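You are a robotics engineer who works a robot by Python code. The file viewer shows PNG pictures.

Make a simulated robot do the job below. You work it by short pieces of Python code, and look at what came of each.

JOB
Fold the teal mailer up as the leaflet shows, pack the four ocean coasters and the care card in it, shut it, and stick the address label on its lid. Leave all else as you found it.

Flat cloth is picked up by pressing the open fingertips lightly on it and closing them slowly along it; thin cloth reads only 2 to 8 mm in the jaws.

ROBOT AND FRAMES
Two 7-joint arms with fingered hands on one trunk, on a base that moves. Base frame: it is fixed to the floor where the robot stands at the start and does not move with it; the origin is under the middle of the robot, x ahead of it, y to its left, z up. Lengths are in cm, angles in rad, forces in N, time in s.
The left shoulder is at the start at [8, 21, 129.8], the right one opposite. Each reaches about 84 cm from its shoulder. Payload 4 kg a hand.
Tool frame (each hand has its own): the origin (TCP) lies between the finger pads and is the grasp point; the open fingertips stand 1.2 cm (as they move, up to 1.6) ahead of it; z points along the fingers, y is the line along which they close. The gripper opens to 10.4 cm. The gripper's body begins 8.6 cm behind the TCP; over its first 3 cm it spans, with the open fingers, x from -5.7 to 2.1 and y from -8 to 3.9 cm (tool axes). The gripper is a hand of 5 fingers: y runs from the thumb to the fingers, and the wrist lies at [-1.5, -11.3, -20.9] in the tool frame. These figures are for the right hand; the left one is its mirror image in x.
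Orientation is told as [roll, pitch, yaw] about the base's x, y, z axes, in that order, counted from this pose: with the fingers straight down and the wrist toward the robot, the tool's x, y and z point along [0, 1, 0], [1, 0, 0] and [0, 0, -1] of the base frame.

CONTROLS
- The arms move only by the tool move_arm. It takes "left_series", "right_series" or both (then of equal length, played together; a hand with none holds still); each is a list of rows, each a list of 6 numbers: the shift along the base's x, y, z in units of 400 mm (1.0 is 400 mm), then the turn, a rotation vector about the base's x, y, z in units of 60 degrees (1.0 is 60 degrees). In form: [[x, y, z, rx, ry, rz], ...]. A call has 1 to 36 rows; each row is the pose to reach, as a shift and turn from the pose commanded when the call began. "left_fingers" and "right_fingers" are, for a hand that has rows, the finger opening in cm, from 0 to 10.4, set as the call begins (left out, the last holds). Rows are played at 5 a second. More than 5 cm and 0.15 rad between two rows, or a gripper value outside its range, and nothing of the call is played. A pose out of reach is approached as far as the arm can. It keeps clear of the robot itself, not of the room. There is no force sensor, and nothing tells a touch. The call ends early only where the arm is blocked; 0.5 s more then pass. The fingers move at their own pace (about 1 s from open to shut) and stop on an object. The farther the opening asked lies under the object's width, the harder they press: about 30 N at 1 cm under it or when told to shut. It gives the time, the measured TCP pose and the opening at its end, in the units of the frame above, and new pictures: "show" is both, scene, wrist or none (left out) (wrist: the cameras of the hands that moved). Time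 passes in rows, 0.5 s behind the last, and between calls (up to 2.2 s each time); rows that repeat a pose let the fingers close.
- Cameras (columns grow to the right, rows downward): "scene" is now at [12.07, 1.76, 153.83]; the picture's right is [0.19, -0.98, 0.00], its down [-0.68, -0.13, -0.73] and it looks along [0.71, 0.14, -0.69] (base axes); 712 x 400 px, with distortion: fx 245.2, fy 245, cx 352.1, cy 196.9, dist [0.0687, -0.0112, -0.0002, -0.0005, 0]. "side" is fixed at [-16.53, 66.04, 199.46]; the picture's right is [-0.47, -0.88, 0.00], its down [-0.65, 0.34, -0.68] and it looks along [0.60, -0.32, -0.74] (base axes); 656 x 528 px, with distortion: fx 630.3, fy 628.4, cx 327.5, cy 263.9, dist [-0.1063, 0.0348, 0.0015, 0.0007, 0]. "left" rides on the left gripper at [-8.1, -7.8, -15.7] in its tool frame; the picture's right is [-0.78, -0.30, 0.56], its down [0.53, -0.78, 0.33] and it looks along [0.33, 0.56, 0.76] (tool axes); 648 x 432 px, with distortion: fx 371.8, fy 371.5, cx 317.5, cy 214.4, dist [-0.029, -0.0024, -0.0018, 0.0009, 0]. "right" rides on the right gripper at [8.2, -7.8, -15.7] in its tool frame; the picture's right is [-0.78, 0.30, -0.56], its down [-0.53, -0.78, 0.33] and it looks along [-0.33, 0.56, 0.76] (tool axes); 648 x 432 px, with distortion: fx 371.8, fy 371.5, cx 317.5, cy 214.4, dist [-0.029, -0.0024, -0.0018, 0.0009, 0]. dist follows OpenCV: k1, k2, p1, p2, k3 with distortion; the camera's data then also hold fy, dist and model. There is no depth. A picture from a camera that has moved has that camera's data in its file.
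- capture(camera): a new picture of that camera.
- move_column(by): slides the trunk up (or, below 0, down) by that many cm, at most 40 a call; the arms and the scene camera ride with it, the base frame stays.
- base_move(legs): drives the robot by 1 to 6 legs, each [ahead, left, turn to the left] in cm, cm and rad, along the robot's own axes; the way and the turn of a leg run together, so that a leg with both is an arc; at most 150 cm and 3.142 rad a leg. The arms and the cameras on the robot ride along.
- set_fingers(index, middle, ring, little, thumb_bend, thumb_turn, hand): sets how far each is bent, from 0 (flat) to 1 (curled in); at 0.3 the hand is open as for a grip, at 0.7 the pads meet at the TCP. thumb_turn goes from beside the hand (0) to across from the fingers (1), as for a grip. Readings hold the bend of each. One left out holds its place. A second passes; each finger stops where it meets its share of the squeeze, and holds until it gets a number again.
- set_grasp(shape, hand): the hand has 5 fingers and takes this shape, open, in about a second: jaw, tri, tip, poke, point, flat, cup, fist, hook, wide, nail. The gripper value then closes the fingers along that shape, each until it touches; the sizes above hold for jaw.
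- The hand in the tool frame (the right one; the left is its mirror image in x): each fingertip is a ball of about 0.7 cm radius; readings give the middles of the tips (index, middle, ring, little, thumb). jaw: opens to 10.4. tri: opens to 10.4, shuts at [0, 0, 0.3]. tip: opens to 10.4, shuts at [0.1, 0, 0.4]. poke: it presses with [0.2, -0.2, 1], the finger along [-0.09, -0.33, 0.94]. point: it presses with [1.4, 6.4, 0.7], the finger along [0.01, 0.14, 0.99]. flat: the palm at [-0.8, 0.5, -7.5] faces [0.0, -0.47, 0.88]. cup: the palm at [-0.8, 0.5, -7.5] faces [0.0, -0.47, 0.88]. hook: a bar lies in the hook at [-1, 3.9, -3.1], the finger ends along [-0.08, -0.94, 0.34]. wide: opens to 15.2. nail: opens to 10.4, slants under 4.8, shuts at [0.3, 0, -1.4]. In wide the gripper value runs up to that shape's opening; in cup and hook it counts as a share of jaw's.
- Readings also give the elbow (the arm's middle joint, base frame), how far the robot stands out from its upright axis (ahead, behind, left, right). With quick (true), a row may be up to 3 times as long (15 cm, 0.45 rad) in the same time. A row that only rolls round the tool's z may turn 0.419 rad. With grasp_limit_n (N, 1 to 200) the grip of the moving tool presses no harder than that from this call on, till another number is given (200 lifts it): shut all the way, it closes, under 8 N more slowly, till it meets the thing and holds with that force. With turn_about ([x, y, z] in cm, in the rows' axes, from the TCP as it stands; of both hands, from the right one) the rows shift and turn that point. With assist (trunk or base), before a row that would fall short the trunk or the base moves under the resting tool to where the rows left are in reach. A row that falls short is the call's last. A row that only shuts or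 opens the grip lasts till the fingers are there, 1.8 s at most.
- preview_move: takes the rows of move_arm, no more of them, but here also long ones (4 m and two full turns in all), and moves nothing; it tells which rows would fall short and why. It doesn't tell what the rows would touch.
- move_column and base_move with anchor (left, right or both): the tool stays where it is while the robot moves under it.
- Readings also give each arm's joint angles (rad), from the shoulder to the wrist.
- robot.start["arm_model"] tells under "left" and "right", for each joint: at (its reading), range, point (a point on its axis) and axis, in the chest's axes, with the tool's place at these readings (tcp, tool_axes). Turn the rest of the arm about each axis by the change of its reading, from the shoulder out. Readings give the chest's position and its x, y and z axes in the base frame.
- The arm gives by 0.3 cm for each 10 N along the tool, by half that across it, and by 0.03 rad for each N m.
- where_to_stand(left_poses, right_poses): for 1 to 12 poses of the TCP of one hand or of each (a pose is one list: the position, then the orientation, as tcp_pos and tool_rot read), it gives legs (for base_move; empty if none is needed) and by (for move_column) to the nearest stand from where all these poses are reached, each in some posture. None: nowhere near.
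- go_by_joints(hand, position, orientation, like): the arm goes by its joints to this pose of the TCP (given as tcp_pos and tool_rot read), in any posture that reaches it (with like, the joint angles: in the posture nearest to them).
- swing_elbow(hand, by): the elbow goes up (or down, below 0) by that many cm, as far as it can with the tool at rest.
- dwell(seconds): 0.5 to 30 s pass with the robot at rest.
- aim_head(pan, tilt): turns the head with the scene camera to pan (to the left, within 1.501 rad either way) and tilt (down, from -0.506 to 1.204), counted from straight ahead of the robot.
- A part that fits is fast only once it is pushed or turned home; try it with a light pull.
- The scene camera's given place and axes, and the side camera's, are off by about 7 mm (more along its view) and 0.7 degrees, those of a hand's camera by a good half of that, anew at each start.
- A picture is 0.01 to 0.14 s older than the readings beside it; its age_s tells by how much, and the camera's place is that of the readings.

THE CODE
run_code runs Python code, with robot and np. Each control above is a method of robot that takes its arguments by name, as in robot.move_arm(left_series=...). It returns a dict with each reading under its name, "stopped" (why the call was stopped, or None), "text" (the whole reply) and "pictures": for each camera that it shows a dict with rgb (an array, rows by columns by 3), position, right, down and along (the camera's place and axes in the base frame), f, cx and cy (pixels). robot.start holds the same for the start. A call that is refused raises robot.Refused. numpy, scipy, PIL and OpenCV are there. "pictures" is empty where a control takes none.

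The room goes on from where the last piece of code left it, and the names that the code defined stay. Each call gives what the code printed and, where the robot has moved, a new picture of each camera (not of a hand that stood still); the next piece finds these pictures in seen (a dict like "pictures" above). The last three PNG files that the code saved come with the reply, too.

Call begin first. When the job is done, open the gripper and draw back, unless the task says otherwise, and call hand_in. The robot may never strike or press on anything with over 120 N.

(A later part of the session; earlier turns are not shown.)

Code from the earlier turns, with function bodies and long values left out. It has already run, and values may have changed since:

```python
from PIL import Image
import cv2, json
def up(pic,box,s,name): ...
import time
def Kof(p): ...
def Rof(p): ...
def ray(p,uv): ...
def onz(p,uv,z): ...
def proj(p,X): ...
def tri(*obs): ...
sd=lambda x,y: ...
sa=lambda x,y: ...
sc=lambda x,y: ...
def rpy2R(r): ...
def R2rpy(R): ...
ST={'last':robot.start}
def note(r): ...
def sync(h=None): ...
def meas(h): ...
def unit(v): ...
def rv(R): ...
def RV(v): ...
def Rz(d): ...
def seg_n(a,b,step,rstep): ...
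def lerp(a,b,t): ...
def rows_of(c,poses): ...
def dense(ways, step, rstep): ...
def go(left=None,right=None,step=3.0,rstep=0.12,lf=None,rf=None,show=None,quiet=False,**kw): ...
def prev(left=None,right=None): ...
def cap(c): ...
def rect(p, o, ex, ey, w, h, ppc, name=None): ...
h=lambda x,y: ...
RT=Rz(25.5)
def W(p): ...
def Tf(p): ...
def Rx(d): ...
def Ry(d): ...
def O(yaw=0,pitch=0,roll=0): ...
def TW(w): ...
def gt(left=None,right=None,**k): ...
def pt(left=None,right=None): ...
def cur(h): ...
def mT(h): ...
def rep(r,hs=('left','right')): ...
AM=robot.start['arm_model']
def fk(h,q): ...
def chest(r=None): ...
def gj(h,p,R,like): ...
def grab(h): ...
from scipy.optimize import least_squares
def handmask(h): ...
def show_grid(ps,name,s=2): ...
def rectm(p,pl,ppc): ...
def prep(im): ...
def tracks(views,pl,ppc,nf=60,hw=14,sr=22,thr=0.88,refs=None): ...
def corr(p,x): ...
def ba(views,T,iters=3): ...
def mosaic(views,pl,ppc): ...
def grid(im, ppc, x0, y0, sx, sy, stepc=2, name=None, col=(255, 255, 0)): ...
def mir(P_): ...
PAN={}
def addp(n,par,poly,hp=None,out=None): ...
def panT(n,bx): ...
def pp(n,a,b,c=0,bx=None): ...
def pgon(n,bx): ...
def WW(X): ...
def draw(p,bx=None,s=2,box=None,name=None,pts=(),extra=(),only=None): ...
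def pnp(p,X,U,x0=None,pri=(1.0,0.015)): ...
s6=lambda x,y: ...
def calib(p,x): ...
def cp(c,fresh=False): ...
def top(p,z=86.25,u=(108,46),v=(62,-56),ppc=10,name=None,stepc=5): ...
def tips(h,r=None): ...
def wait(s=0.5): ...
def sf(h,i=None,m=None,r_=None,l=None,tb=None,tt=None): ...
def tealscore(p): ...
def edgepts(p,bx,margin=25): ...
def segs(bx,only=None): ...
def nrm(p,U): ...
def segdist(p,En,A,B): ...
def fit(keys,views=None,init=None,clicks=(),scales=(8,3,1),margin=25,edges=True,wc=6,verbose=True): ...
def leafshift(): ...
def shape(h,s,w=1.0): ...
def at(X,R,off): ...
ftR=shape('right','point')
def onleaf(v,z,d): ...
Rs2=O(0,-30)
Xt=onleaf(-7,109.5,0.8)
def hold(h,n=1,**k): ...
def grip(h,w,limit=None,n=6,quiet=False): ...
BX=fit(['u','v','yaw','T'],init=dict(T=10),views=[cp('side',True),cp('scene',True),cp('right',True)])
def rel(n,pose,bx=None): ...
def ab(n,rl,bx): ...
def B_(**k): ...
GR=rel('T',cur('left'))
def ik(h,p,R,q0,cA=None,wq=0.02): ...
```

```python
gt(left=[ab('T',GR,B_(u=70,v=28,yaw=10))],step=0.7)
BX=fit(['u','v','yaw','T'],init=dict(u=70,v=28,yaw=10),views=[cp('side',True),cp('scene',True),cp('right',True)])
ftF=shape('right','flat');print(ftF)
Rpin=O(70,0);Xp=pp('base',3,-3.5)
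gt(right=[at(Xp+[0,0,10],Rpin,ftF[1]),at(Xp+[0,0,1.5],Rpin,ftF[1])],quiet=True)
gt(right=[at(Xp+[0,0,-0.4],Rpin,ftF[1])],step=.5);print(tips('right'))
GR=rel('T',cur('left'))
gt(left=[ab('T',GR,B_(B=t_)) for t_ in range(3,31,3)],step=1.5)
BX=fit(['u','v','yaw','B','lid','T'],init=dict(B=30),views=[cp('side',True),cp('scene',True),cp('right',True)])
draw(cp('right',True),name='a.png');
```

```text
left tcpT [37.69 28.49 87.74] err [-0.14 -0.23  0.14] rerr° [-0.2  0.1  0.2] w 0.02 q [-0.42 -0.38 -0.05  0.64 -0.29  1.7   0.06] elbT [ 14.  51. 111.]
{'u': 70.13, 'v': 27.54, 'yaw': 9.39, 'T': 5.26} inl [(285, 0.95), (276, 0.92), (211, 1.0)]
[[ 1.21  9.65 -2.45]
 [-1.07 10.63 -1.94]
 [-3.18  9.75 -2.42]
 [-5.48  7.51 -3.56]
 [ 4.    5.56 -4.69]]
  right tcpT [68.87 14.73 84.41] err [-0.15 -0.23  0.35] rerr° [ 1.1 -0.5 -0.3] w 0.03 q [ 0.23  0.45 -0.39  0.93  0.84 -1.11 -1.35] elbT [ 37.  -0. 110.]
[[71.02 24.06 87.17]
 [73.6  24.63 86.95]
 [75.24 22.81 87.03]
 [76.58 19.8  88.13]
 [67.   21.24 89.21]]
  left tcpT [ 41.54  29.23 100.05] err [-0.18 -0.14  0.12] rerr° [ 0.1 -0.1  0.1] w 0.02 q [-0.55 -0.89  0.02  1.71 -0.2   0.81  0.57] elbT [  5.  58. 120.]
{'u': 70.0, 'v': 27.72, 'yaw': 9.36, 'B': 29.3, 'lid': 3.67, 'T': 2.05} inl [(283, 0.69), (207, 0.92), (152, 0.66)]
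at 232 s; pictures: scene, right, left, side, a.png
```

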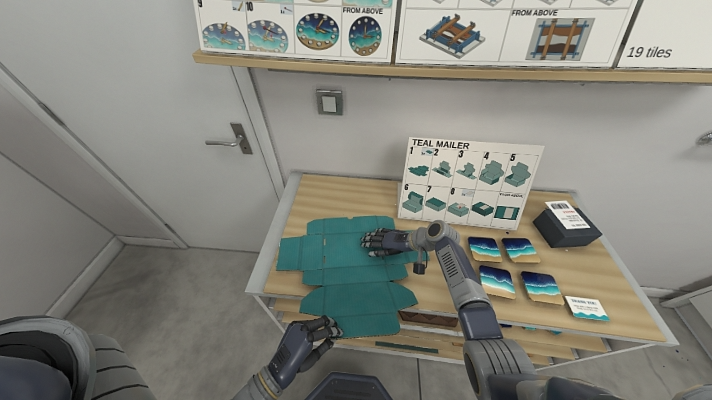

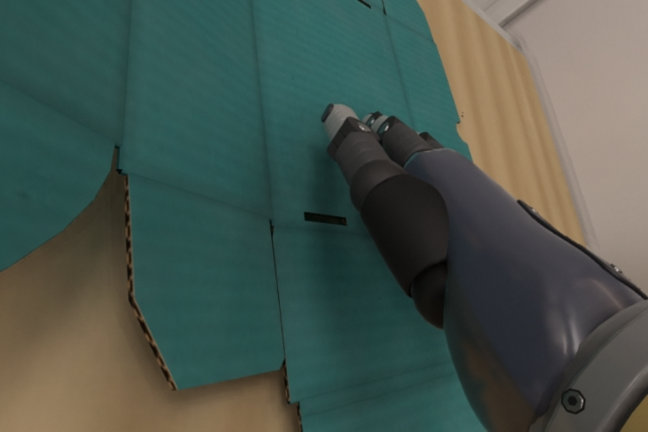

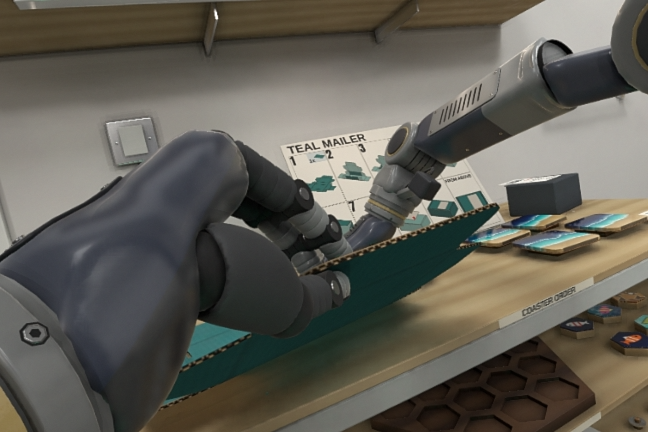

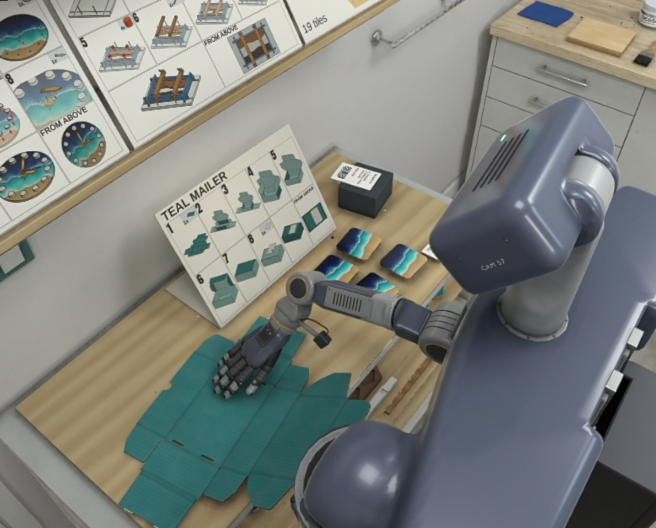

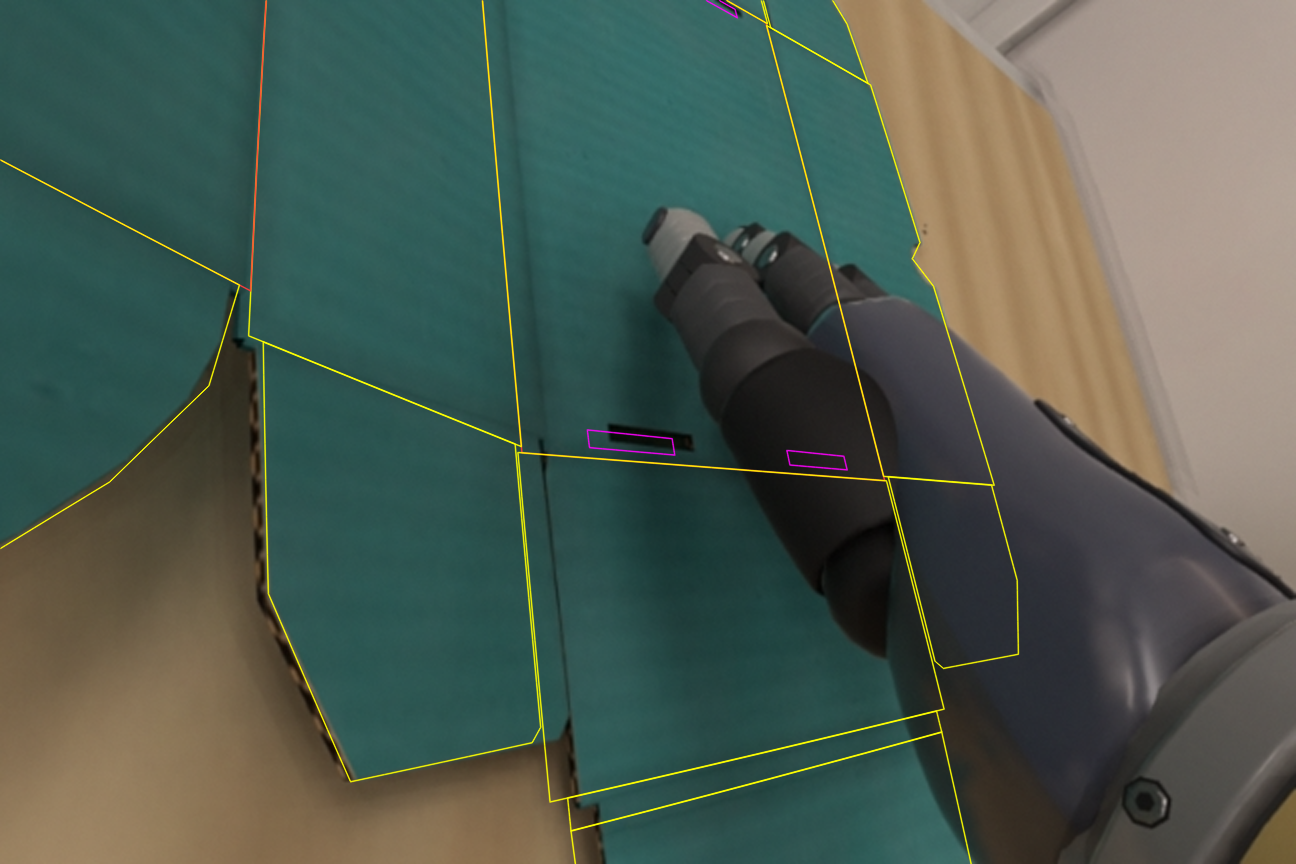

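```python
BX.update(lid=0,T=5.26,u=70.13,v=27.54,yaw=9.39)
Rpin=O(85,0);Xp=pp('base',-0.3,-2.5)
gt(right=[(cur('right')[0]+[0,0,1.5],None),at(Xp+[0,0,2],Rpin,ftF[1])],step=1.5,quiet=True)
gt(right=[at(Xp+[0,0,-0.8],Rpin,ftF[1])],step=.5);print(tips('right'))
gt(left=[ab('T',GR,B_(B=t_)) for t_ in range(33,67,3)],step=1.5)
V3=lambda *c:[cp(k,True) for k in c]
BX=fit(['u','v','yaw','pitch','z','B','lid','T'],init=dict(B=66),views=V3('side','scene','right'))
draw(cp('right',True),name='a.png');
```

```text
right tcpT [68.15 14.58 84.38] err [-0.1   0.05  0.72] rerr° [ 2.3 -0.6  0.4] w 0.03 q [ 0.24  0.55 -0.45  0.78  0.95 -1.24 -1.63] elbT [ 39.  -1. 111.]
[[67.72 24.35 87.34]
 [69.93 25.35 87.24]
 [72.08 24.06 87.25]
 [74.17 21.48 88.28]
 [64.55 20.26 89.26]]
  left tcpT [ 53.57  31.04 109.87] err [ 0.04 -0.28  0.17] rerr° [-0.  -0.   0.2] w 0.01 q [-1.45 -1.03  0.77  2.19  0.27 -0.17  1.31] elbT [ 21.  71. 124.]
{'u': 70.51, 'v': 27.18, 'yaw': 8.25, 'pitch': 1.59, 'z': 86.83, 'B': 57.39, 'lid': 12.82, 'T': 17.56} inl [(202, 0.88), (87, 0.85), (222, 0.83)]
at 238 s; pictures: scene, right, left, side, a.png
```

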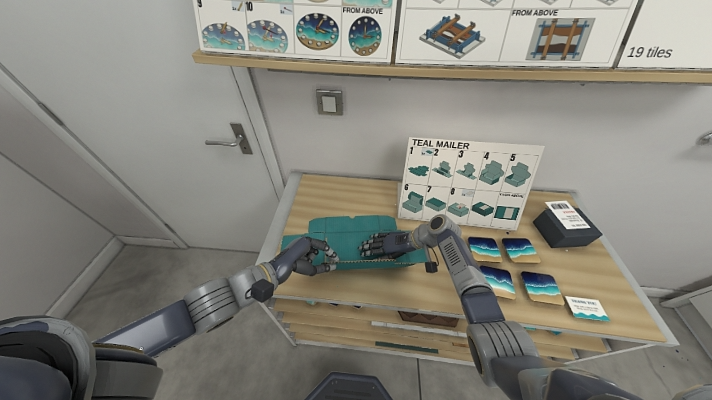

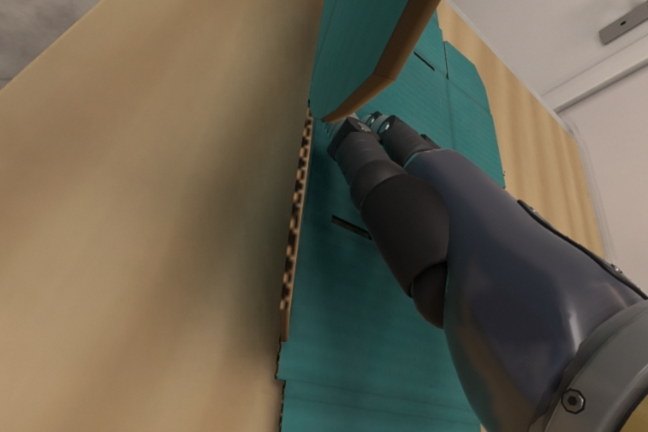

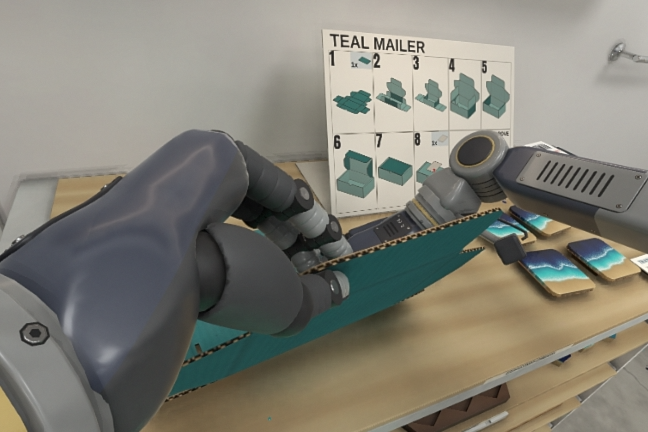

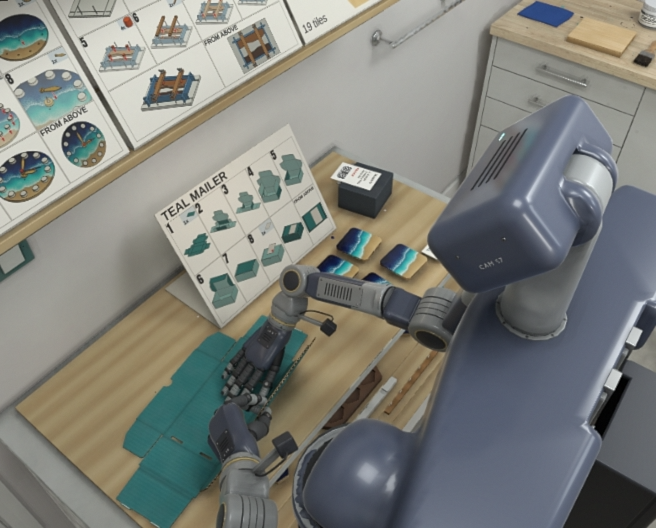

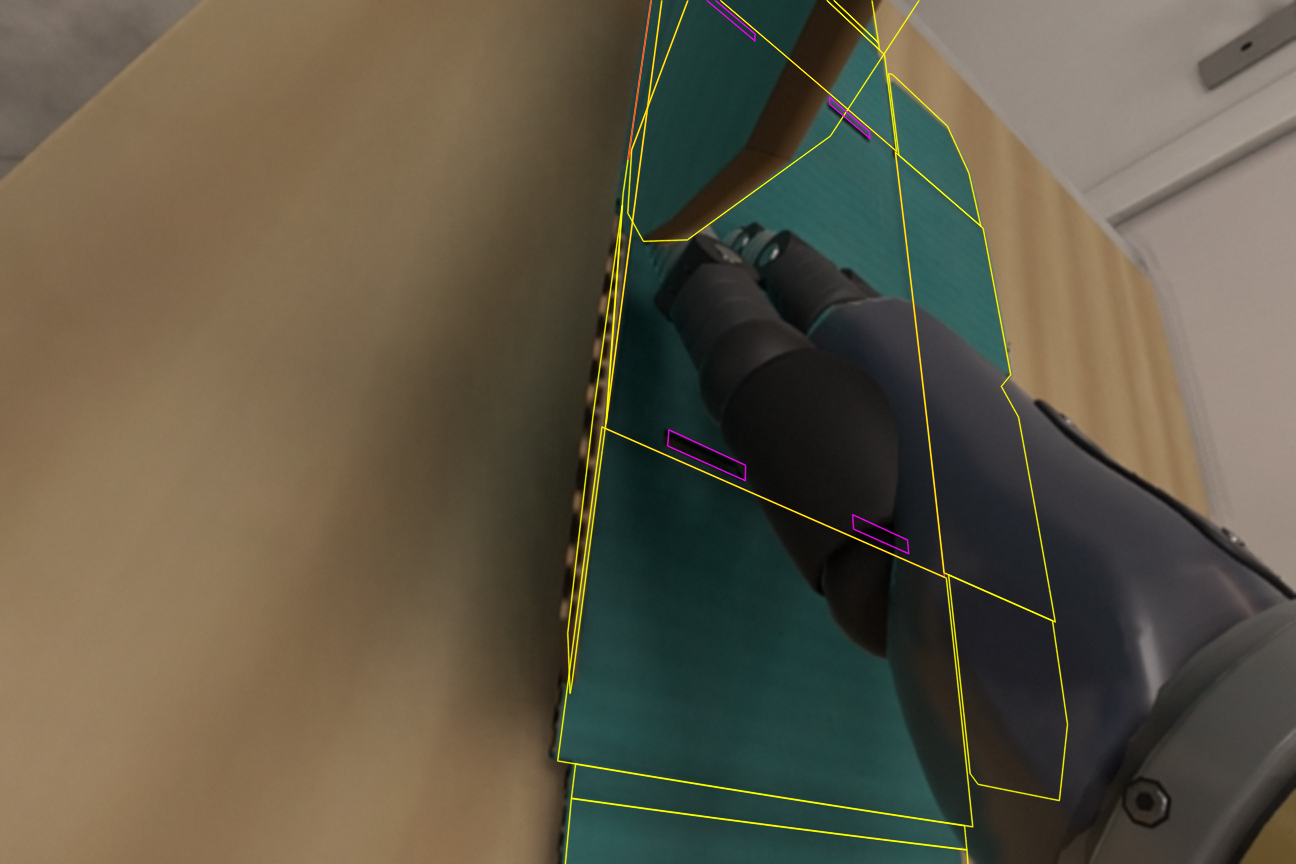

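```python
grip('left',6,n=4,quiet=True)
p,R=cur('left');gt(left=[(p+[-1,4,5],None),(p+[-1,14,8],None)],step=1.5);wait(1)
BX.update(z=86.4,pitch=0)
best=None
for b0 in(15,30,45):
    bb=fit(['u','v','yaw','B','lid','T'],init=dict(B=b0,lid=0,T=0),views=V3('side','scene','right'),scales=(12,4,1))
print(tips('right')[:,2])
```

```text
left tcpT [ 52.57  45.25 118.  ] err [ 0.05 -0.07  0.3 ] rerr° [-0.  -0.   0.1] w 6.0 q [-0.95 -0.92  1.36  2.17  1.85 -0.95 -0.1 ] elbT [ 10.  64. 120.]
{'u': 70.61, 'v': 27.21, 'yaw': 8.07, 'B': 26.54, 'lid': -5.37, 'T': 2.93} inl [(277, 0.81), (235, 0.94), (175, 0.55)]
{'u': 70.61, 'v': 27.21, 'yaw': 8.07, 'B': 26.55, 'lid': -5.33, 'T': 2.79} inl [(285, 0.78), (230, 0.96), (192, 0.58)]
{'u': 70.61, 'v': 27.18, 'yaw': 8.06, 'B': 23.12, 'lid': 0.51, 'T': -3.64} inl [(278, 0.8), (191, 0.94), (160, 0.53)]
[87.23 86.83 87.22 88.3  89.3 ]
at 245 s; pictures: scene, left, side
```

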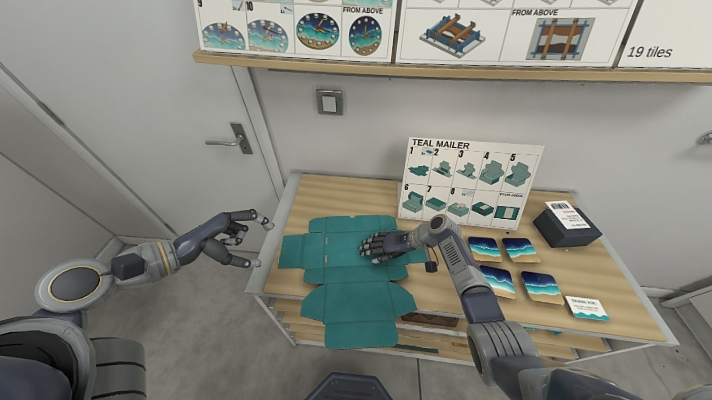

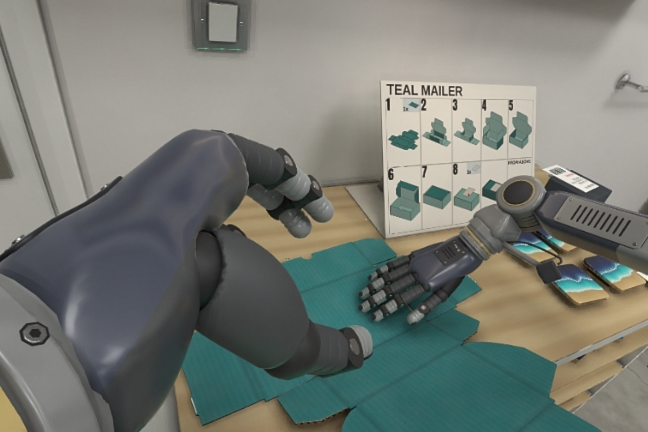

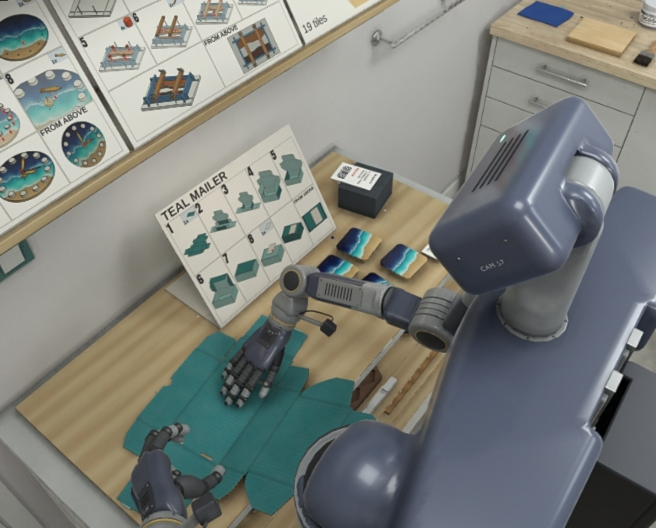

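```python
BX.update(u=70.61,v=27.21,yaw=8.07,B=26.5,lid=-5.3,T=2.9)
ftL=shape('left','flat')
Rb=O(-25,-38)
def arcB(th_,r_=9.0,b=0.0,off=-1.0): return pp('B',-6.7-r_,b,off,B_(B=th_))
p0,_=at(arcB(20),Rb,ftL[1]);print(arcB(20),p0)
q=np.array(ST['last']['left_joint angles'])
gt(left=[([46,56,106],O(-35,-30))]);
pt(left=[([36,52,90],Rb),(p0+[-8,14,-1],Rb),(p0,Rb),at(arcB(70),Rb,ftL[1]),at(arcB(120),Rb,ftL[1])])
```

```text
[55.26 25.03 88.54] [48.35 27.03 80.36]
  left tcpT [ 45.75  56.03 106.11] err [-0.25  0.03  0.11] rerr° [-0.1 -0.1 -0. ] w 9.62 q [-0.43 -0.81  1.16  1.94  1.89 -1.24 -1.45] elbT [  5.  53. 118.]
every row is in reach
left fingertips at the last pose, as now bent (base frame): [[48.3, 50.8, 94.6], [49.4, 53.1, 94.8], [48.4, 55.2, 94.6], [46.0, 57.4, 94.3], [43.9, 47.8, 93.9]]
at 249 s; pictures: scene, left, side
```

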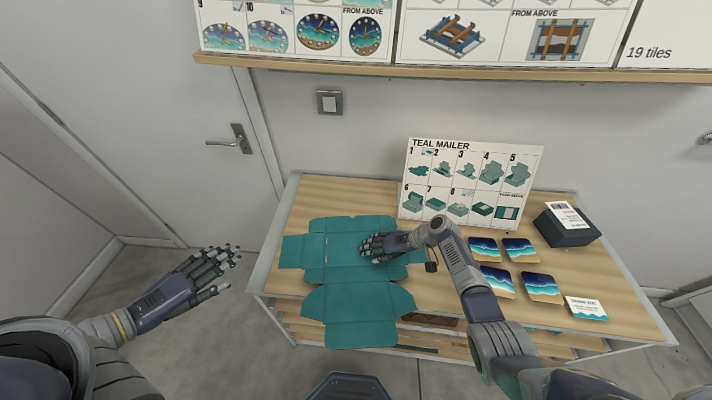

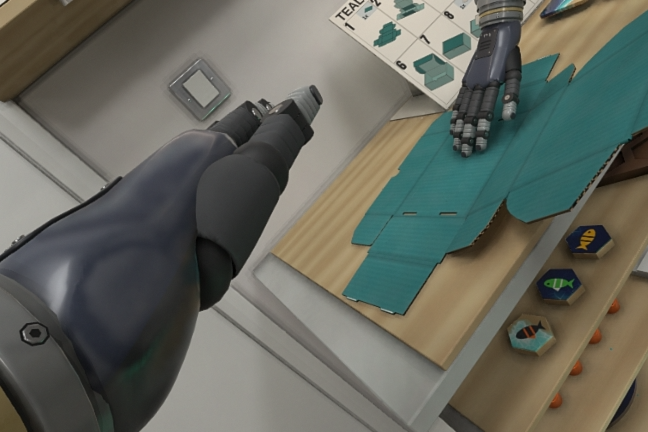

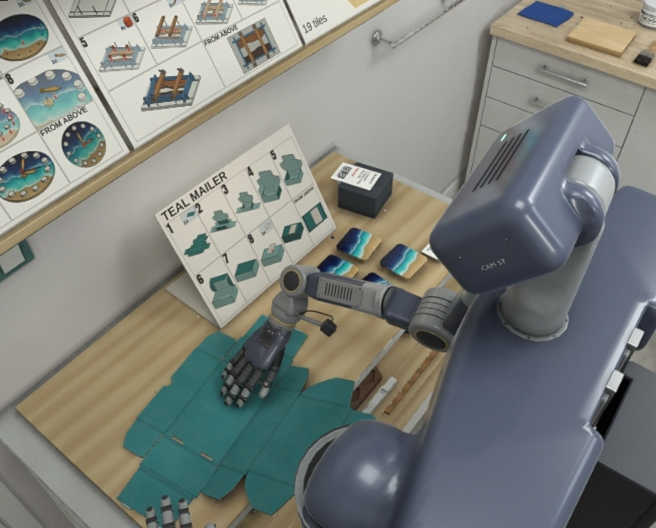

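```python
gj('left',[31,52,86],Rb,[-0.2,-0.5,0.1,1.3,0.0,0.7,0.0])
gt(left=[(p0+[-14,16,-0.3],Rb),(p0+[-6,3,-0.3],Rb),(p0,Rb)],step=2);print(tips('left'))
gt(left=[at(arcB(t_),Rb,ftL[1]) for t_ in range(25,86,5)],step=1.5)
BX=fit(['u','v','yaw','pitch','z','B','lid','T'],init=dict(B=85,lid=0,T=0),views=V3('side','scene','right','left'))
draw(cp('scene',True),s=4,box=(250,160,480,350),name='a.png');
```

```text
left tcpT [30.95 52.02 85.96] err [-0.05  0.02 -0.04] rerr° [ 0.1 -0.2  0.3] w 9.62 q [-0.42 -0.98  0.4   1.18 -0.33  1.18  0.39] elbT [  1.  55. 123.]
  left tcpT [48.44 27.06 80.31] err [ 0.09  0.03 -0.05] rerr° [ 0.2 -0.1  0.3] w 9.62 q [ 0.1  -0.48 -0.31  1.12 -0.34  0.64  0.07] elbT [ 10.  44. 112.]
[[53.47 23.54 88.18]
 [55.35 25.07 88.49]
 [55.44 27.48 88.18]
 [54.08 30.47 87.95]
 [48.09 22.71 87.6 ]]
  left tcpT [55.37 27.92 87.07] err [ 0.07 -0.1  -0.03] rerr° [ 0.1 -0.4  0. ] w 9.62 q [-0.1  -0.43 -0.21  1.41 -0.39  0.34  0.24] elbT [ 11.  47. 111.]
{'u': 70.79, 'v': 26.99, 'yaw': 7.51, 'pitch': -0.16, 'z': 86.27, 'B': 84.86, 'lid': -6.32, 'T': -36.67} inl [(234, 0.9), (175, 0.79), (138, 0.66), (167, 0.49)]
at 261 s; pictures: scene, left, side, a.png
```

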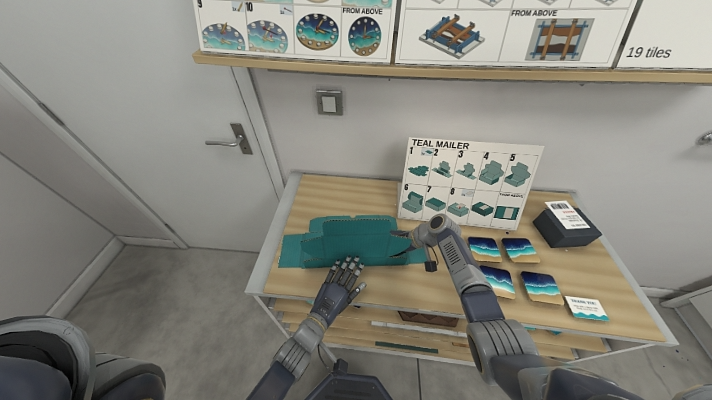

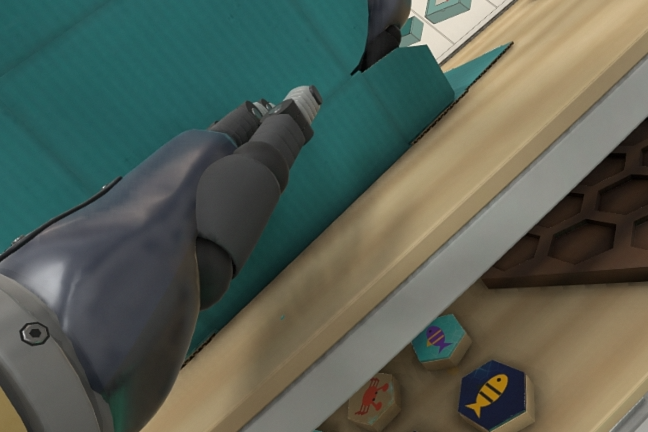

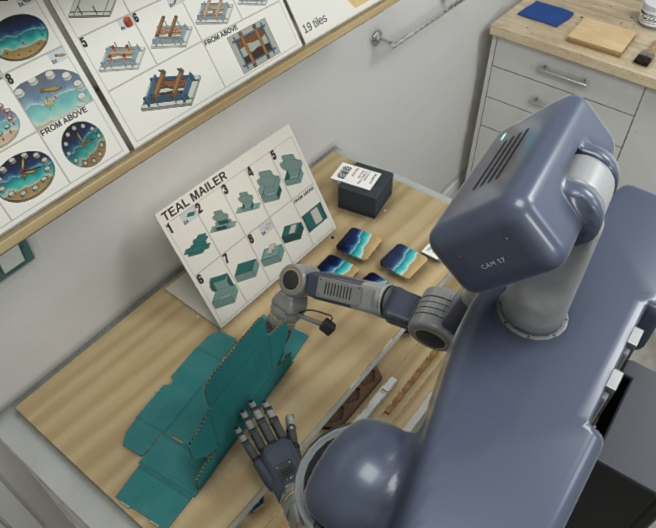

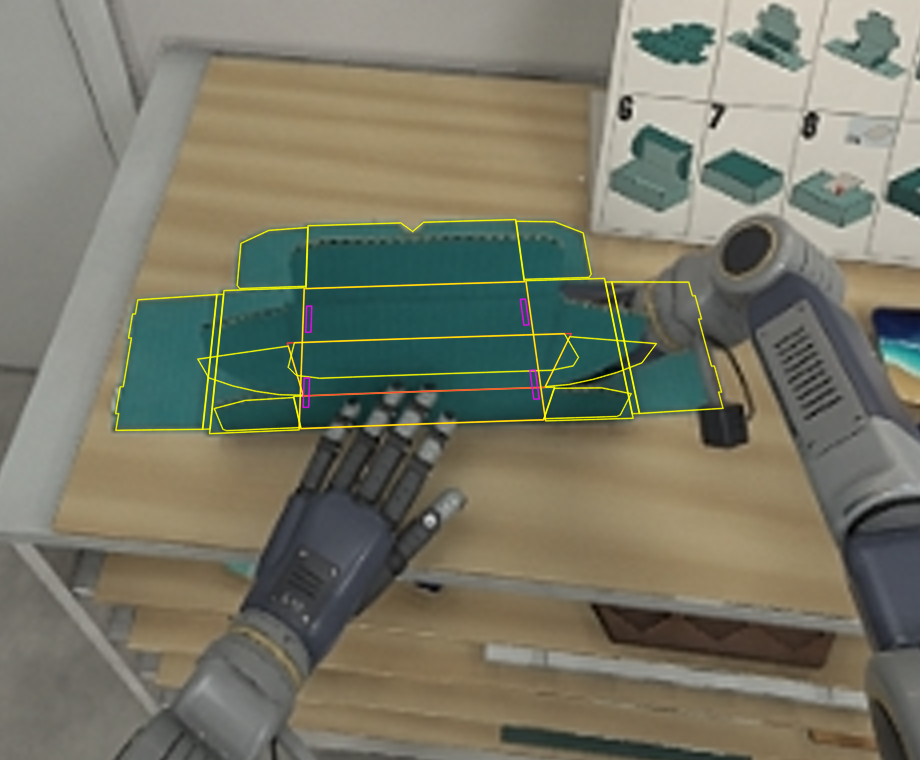

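```python
from scipy.optimize import minimize
from matplotlib.path import Path as _P
```

```text
Traceback (most recent call last):
  File "code43", line 3, in <module>
    from matplotlib.path import Path as _P
ModuleNotFoundError: No module named 'matplotlib'
at 261 s; pictures: none, as the robot has not moved
```

```python
from scipy.optimize import minimize
NAMES=list(PAN)
SAM={}
for n in NAMES:
    G=PAN[n]['poly'];cen=G.mean(0);pts=[];tan=[];wt=[];inn=[]
    area=0.5*np.sum(G[:,0]*np.roll(G[:,1],-1)-np.roll(G[:,0],-1)*G[:,1])
    def crease(X):
        for m in NAMES:
            if PAN[m]['hp'] is not None and (m==n or PAN[m]['par']==n):
                if np.linalg.norm(np.cross(X-PAN[m]['hp'],PAN[m]['ax']))<0.02 and np.linalg.norm(PAN[m]['poly']-X,axis=1).min()<11: return True
        return False
    for a,b in zip(G,np.roll(G,-1,0)):
        L=np.linalg.norm(b-a)
        if L<1: continue
        k=max(1,int(L/0.8));t=(b-a)/L
        for s_ in (np.arange(k)+.5)/k:
            X_=a+s_*(b-a);cr=crease(X_);pts.append(X_-[0,0,0.0 if cr else 0.1]);tan.append(t);wt.append(0.25 if cr else 1.);inn.append(np.sign(area)*np.array([-t[1],t[0],0]))
    SAM[n]=tuple(map(np.array,(pts,tan,wt,inn)))
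def allT(bx):
    T={}
    for n in NAMES:
        P_=PAN[n]
        if P_['par'] is None: T[n]=panT(n,bx)
        else:
            R,t=T[P_['par']];Rh=cv2.Rodrigues(P_['ax']*np.radians(bx.get(n,0.)))[0];T[n]=(R@Rh,t+R@(P_['hp']-Rh@P_['hp']))
    return T
PM={}
for n in NAMES:
    m=np.zeros((600,600),'u1');cv2.fillPoly(m,[np.round((PAN[n]['poly'][:,:2]+[35,30])*10).astype(np.int32)],1);PM[n]=cv2.erode(m,np.ones((3,3)))>0
def fproj(p,X):
    c=(X-p['posT'])@p['RT'].T;z=np.maximum(c[:,2],1e-3);x=c[:,0]/z;y=c[:,1]/z;k1,k2,p1,p2,k3=p['dist'];r2=x*x+y*y;f=1+k1*r2+k2*r2*r2
    U=np.c_[(x*f+2*p1*x*y+p2*(r2+2*x*x))*p['f']+p['cx'],(y*f+p1*(r2+2*y*y)+2*p2*x*y)*p['fy']+p['cy']];U[(c[:,2]<2)|(r2>3.2)]=-99;return U
def prepv(p):
    if 'J' in p: return p
    p['posT']=Tf(p['position']);p['RT']=Rof(p)@RT
    a=np.log(p['rgb'].astype('f4')+15);a=cv2.GaussianBlur(a,(0,0),0.8)
    ch=[a[...,1]-a[...,0],0.7*a[...,1]];J=np.zeros(a.shape[:2]+(3,),'f4')
    for c in ch:
        gx=cv2.Sobel(c,cv2.CV_32F,1,0)/8;gy=cv2.Sobel(c,cv2.CV_32F,0,1)/8;J+=np.dstack([gx*gx,gx*gy,gy*gy])
    p['J']={s:cv2.GaussianBlur(J,(0,0),s) for s in(0.9,2.5)};p['teal']=cv2.dilate((tealscore(p)>0.1).astype('f4'),np.ones((3,3)));return p
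def score(bx,views,sg=0.9,sub=None):
    T=allT(bx);sub=sub or NAMES
    X=np.vstack([SAM[n][0]@T[n][0].T+T[n][1] for n in sub]);Tn=np.vstack([SAM[n][1]@T[n][0].T for n in sub]);In=np.vstack([SAM[n][3]@T[n][0].T for n in sub]);w=np.concatenate([SAM[n][2] for n in sub]);tot=0
    for p in views:
        vis=np.ones(len(X),bool);D=p['posT']-X;L=np.linalg.norm(D,axis=1)
        for n in NAMES:
            R,t=T[n];xl=(X-t)@R;dl=D@R;s=-xl[:,2]/(dl[:,2]+1e-9);hit=(s*L>0.6)&(s<1)&(np.abs(xl[:,2])>0.2)
            if hit.any():
                Q=((xl[hit,:2]+s[hit,None]*dl[hit,:2]+[35,30])*10).clip(0,599).astype(int);idx=np.where(hit)[0];vis[idx[PM[n][Q[:,1],Q[:,0]]]]=False
        U=fproj(p,X);d=fproj(p,X+.2*Tn)-U;ln=np.linalg.norm(d,axis=1)+1e-9;nx,ny=-d[:,1]/ln,d[:,0]/ln;Ui=fproj(p,X+.7*In).astype('f4');U=U.astype('f4')
        J=cv2.remap(p['J'][sg],U[None,:,0],U[None,:,1],cv2.INTER_LINEAR)[0];te=cv2.remap(p['teal'],Ui[None,:,0],Ui[None,:,1],cv2.INTER_LINEAR)[0]
        en=J[:,0]*nx*nx+2*J[:,1]*nx*ny+J[:,2]*ny*ny;et=J[:,0]+J[:,2]-en
        e=np.sqrt(np.maximum(en-0.6*et,0));e=e/(e+0.06)
        tot+=(w*vis*e*(0.15+0.85*te)*np.minimum(1,ln/0.2/(0.6*p['f']/L))).sum()
    return tot
def subtree(n):
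    o=[n]
    for m in NAMES:
        if PAN[m]['par'] in o and m not in o:o.append(m)
    return o
def fit2(keys,views,init=None,rng=None,polish=True,verbose=True):
    bx=dict(BX);bx.update(init or {});views=[prepv(p) for p in views];rng=rng or {}
    for it in range(2):
        for k in keys:
            if k in rng:
                lo,hi=rng[k];vals=np.arange(lo,hi+.01,2.0 if k in PAN else (1.0 if k=='yaw' else 0.4));sub=None if k not in PAN else subtree(k)
                if it==0 and k in PAN: sub=[m for m in sub if m==k or not any(m in subtree(j) for j in rng if j!=k and j in sub)]
                sc_=[score({**bx,k:v},views,2.5 if k not in PAN else 0.9,sub) for v in vals];bx[k]=float(vals[np.argmax(sc_)])
    if polish:
        st=np.array([{'u':.4,'v':.4,'z':.3,'yaw':1.,'pitch':1.,'roll':1.}.get(k,2.5) for k in keys])
        for sg in(2.5,0.9):
            x0=np.array([bx.get(k,0.) for k in keys],float)
            s=minimize(lambda x:-score({**bx,**dict(zip(keys,x0+x*st))},views,sg),np.zeros(len(keys)),method='Nelder-Mead',options=dict(initial_simplex=np.vstack([np.zeros(len(keys)),np.eye(len(keys))*(1 if sg>1 else .5)]),xatol=.05,fatol=.05,maxfev=90*len(keys),adaptive=True))
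            bx.update({k:round(float(v),2) for k,v in zip(keys,x0+s.x*st)})
    if verbose: print({k:bx[k] for k in keys},'score',round(score(bx,views)))
    return bx
def autobox(p,bx,m=12):
    U=proj(p,WW(np.vstack([pgon(n,bx) for n in PAN])));H,Wd=p['rgb'].shape[:2]
    return (int(max(0,U[:,0].min()-m)),int(max(0,U[:,1].min()-m)),int(min(Wd,U[:,0].max()+m)),int(min(H,U[:,1].max()+m)))
def show(views,name='a.png',H=560,ov=True,bx=None,pts=()):
    ims=[];bx=bx or BX
    for p in views:
        b=autobox(p,bx) if p['cam'] in('side','scene') else (0,0,648,432);s=H/(b[3]-b[1]);s=min(s,800/(b[2]-b[0]))
        im=draw(p,bx,s=s,box=b,only=None if ov else [],pts=pts);ims.append(np.pad(im[:H],((0,max(0,H-len(im))),(0,4),(0,0))));print(p['cam'],'box',b,'scale %.2f'%s,'x0',sum(i.shape[1] for i in ims[:-1]))
    Image.fromarray(np.hstack(ims)).save(name)
vs=V3('side','scene','right','left');t0=time.time()
BX=fit2(['u','v','yaw','B','lid','T'],vs,init=dict(z=86.4,pitch=0,lid=0,T=0),rng=dict(B=(60,110),lid=(-20,30),T=(-20,30)));print(time.time()-t0)
show(vs[:2])
```

```text
{'u': 70.67, 'v': 27.12, 'yaw': 7.62, 'B': 85.72, 'lid': 3.58, 'T': 2.07} score 451
6.0655882358551025
side box (102, 302, 319, 528) scale 2.48 x0 0
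scene box (265, 202, 442, 280) scale 4.52 x0 542
at 261 s; pictures: a.png
```

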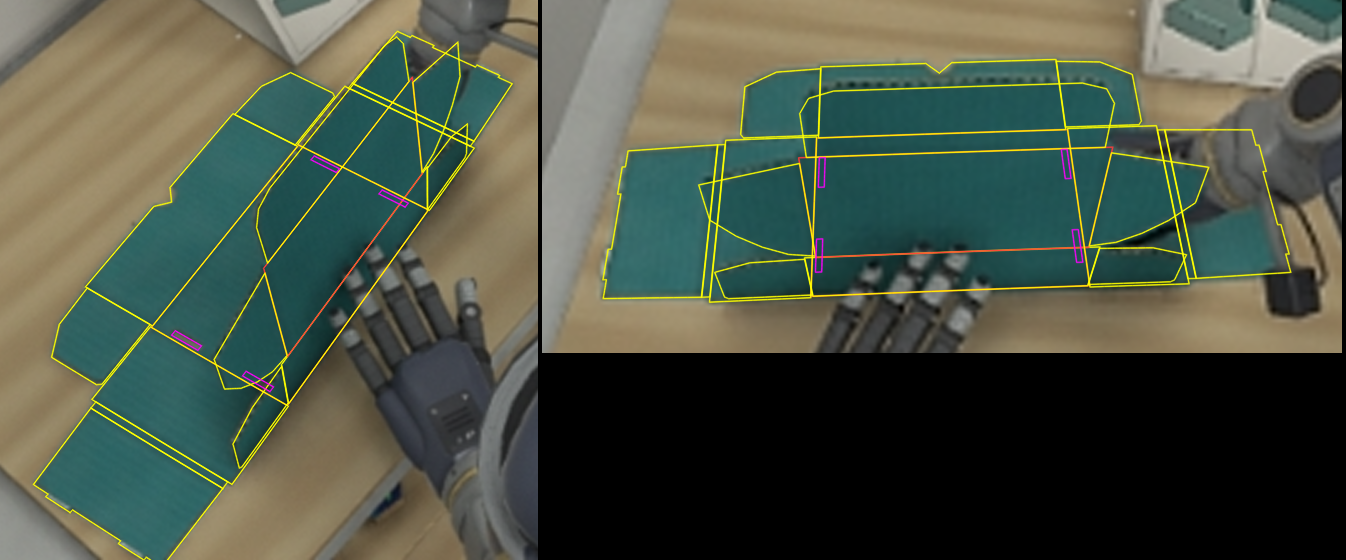

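```python
gt(left=[at(arcB(t_),Rb,ftL[1]) for t_ in range(80,39,-5)],step=1.5,quiet=True);wait(1)
vs=V3('side','scene','right');BX=fit2(['u','v','yaw','B','lid','T'],vs,rng=dict(B=(40,90),lid=(-20,30),T=(-20,30)))
Xp=pp('SR',-1.0,-13.0)
p,R=cur('right')
gt(right=[(p+[0.5,0,1.8],None),at(Xp+[0,0,2],Rpin,ftF[1])],step=1.5,quiet=True)
gt(right=[at(Xp+[0,0,-0.8],Rpin,ftF[1])],step=.5);print(tips('right'))
vs=V3('side','scene','right');BX=fit2(['u','v','yaw','B','lid','T'],vs);show(vs[:2])
```

```text
{'u': 70.83, 'v': 27.35, 'yaw': 7.6, 'B': 46.52, 'lid': -0.89, 'T': 1.55} score 402
  right tcpT [69.58  3.73 84.33] err [ 0.02 -0.11  0.67] rerr° [ 1.8 -0.2 -0.1] w 0.03 q [ 0.4   0.66 -0.39  0.59  0.94 -1.35 -1.85] elbT [ 41.  -4. 113.]
[[69.28 13.42 87.1 ]
 [71.55 14.42 86.96]
 [73.76 13.08 87.11]
 [75.69 10.61 88.13]
 [66.1   9.62 89.26]]
{'u': 70.98, 'v': 26.33, 'yaw': 7.06, 'B': 44.58, 'lid': -1.0, 'T': 1.7} score 402
side box (103, 299, 363, 528) scale 2.45 x0 0
scene box (268, 202, 444, 322) scale 4.55 x0 640
at 268 s; pictures: scene, right, left, side, a.png
```

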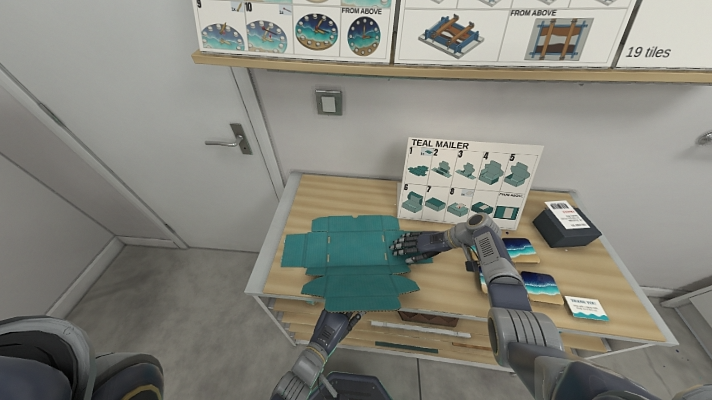

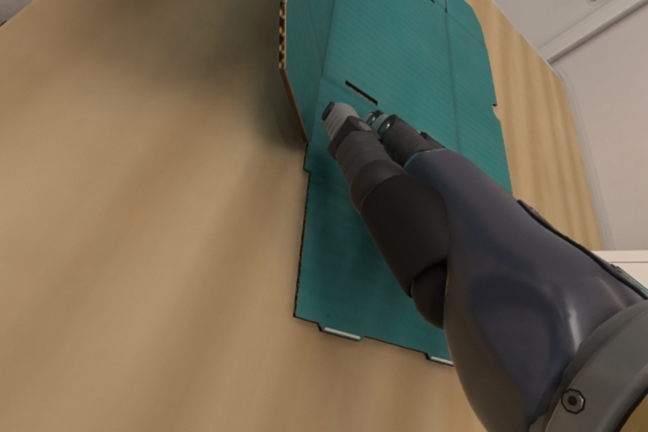

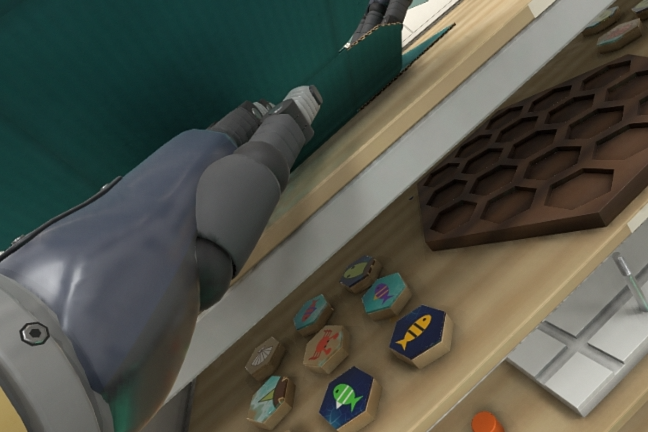

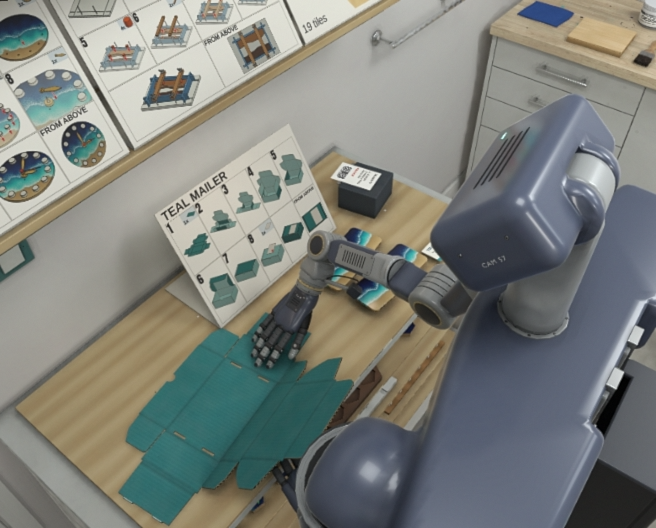

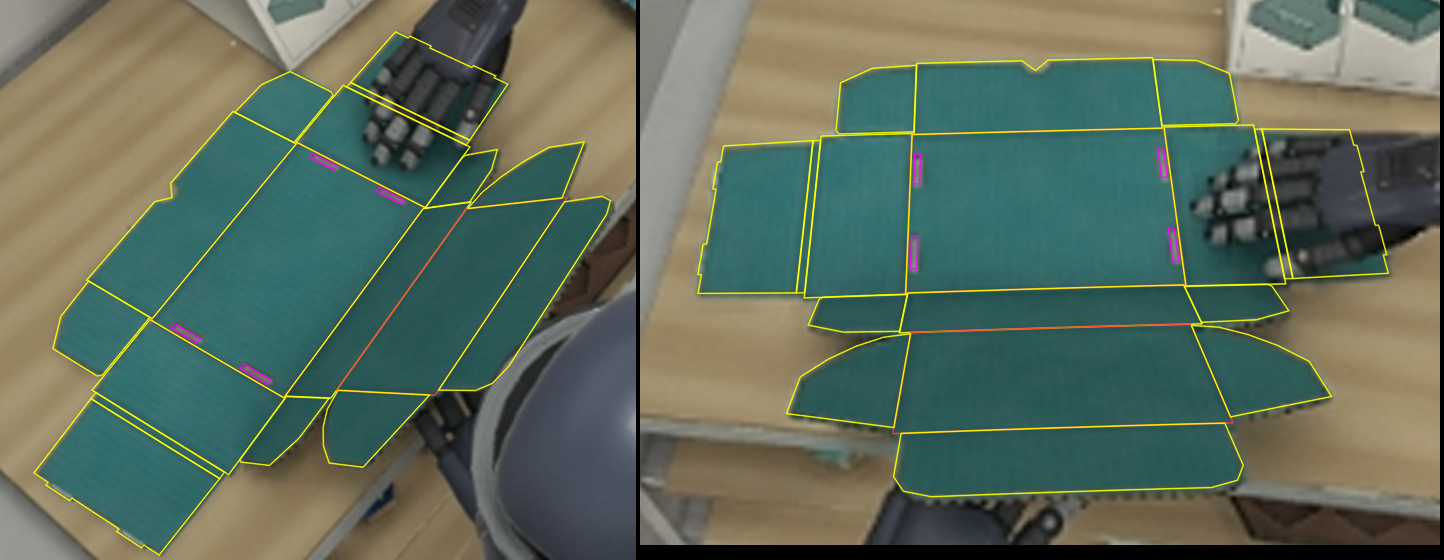

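```python
Xp=pp('SR',0.3,-16.0);Rpin=O(88,0)
p,R=cur('right')
gt(right=[(p+[0,0,2.5],None),at(Xp+[0,0,2.2],Rpin,ftF[1])],step=1.5,quiet=True)
gt(right=[at(Xp+[0,0,-0.8],Rpin,ftF[1])],step=.5,quiet=True)
gt(left=[at(arcB(t_,8.5,-2),Rb,ftL[1]) for t_ in range(45,131,5)],step=1.5);wait(2)
vs=V3('side','scene','right');BX=fit2(['u','v','yaw','z','pitch','roll','B','lid','T'],vs,init=dict(B=128,lid=5),rng=dict(B=(100,150),lid=(-20,30),T=(-20,30)));show(vs[:2])
```

```text
left tcpT [62.37 26.12 85.42] err [0.05 0.02 0.05] rerr° [ 0.2 -0.3  0. ] w 9.62 q [ 0.01 -0.19 -0.34  1.21 -0.34  0.3   0.23] elbT [ 18.  45. 109.]
{'u': 71.88, 'v': 26.7, 'yaw': 4.02, 'z': 86.52, 'pitch': -0.13, 'roll': 0.37, 'B': 125.41, 'lid': -0.4, 'T': 10.0} score 368
side box (95, 283, 321, 528) scale 2.29 x0 0
scene box (267, 171, 442, 275) scale 4.57 x0 520
at 278 s; pictures: scene, right, left, side, a.png
```

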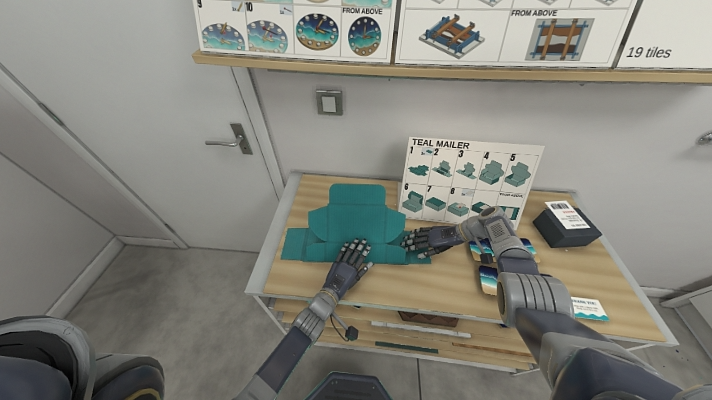

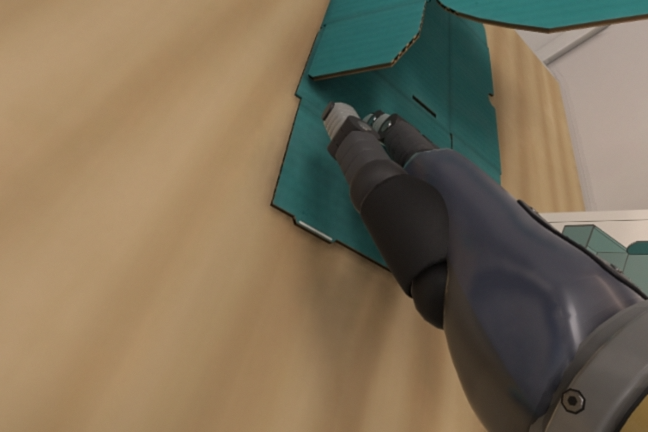

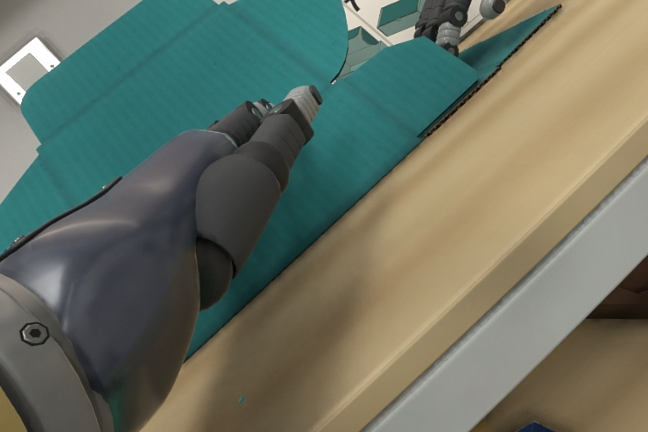

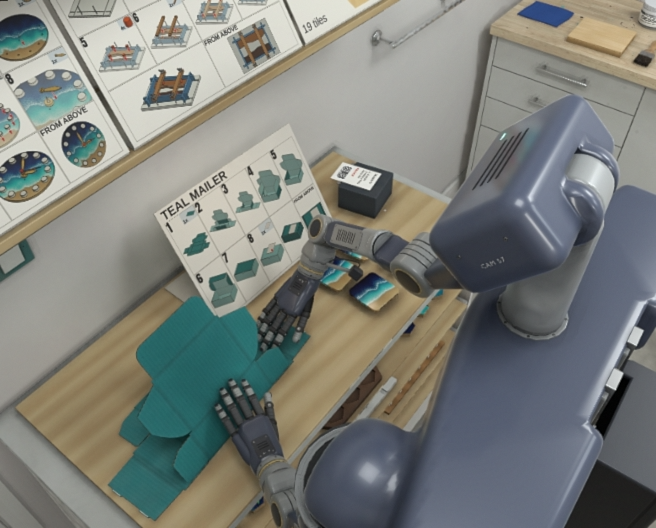

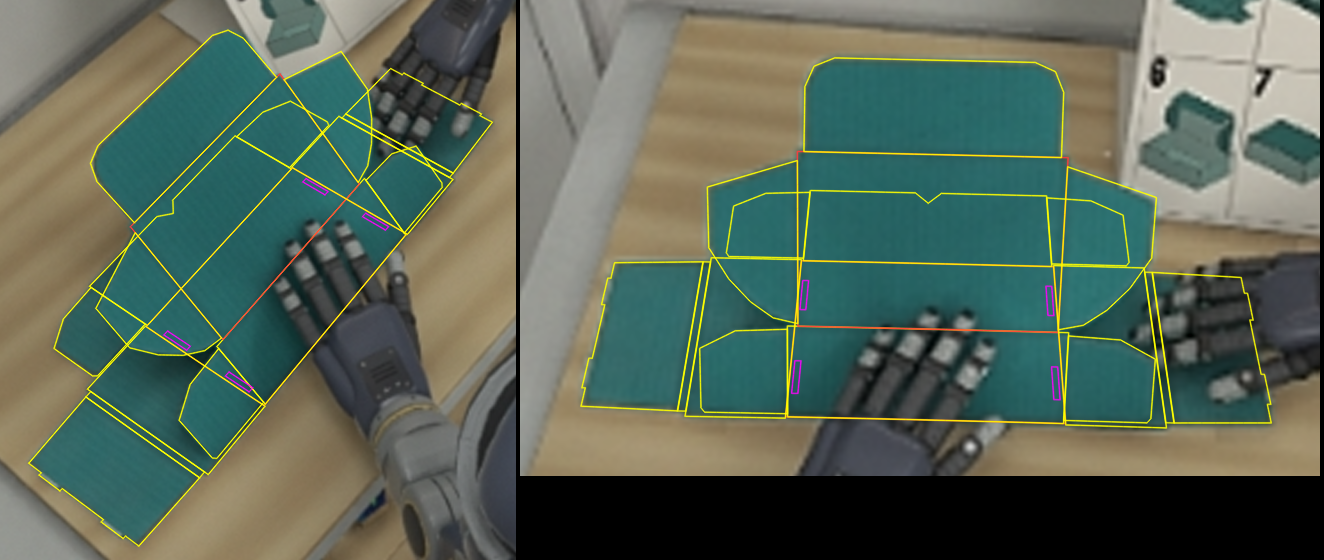

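```python
BX.update(z=86.4,pitch=0,roll=0)
gt(left=[at(arcB(t_,8.5,-2),Rb,ftL[1]) for t_ in range(120,49,-5)],step=1.5,quiet=True);wait(1)
vs=V3('side','scene','right');BX=fit2(['u','v','yaw','B','lid','T'],vs,init=dict(B=85,lid=0,T=0),rng=dict(B=(50,120),lid=(-20,30),T=(-20,30)))
wait(8)
vs=V3('side','scene','right');BX=fit2(['B','lid','T'],vs);show(vs[:2])
```

```text
{'u': 72.08, 'v': 26.68, 'yaw': 4.02, 'B': 66.89, 'lid': 0.29, 'T': -1.26} score 433
{'B': 67.63, 'lid': -0.94, 'T': -0.57} score 434
side box (94, 299, 323, 528) scale 2.45 x0 0
scene box (268, 199, 442, 275) scale 4.60 x0 564
at 291 s; pictures: scene, left, side, a.png
```

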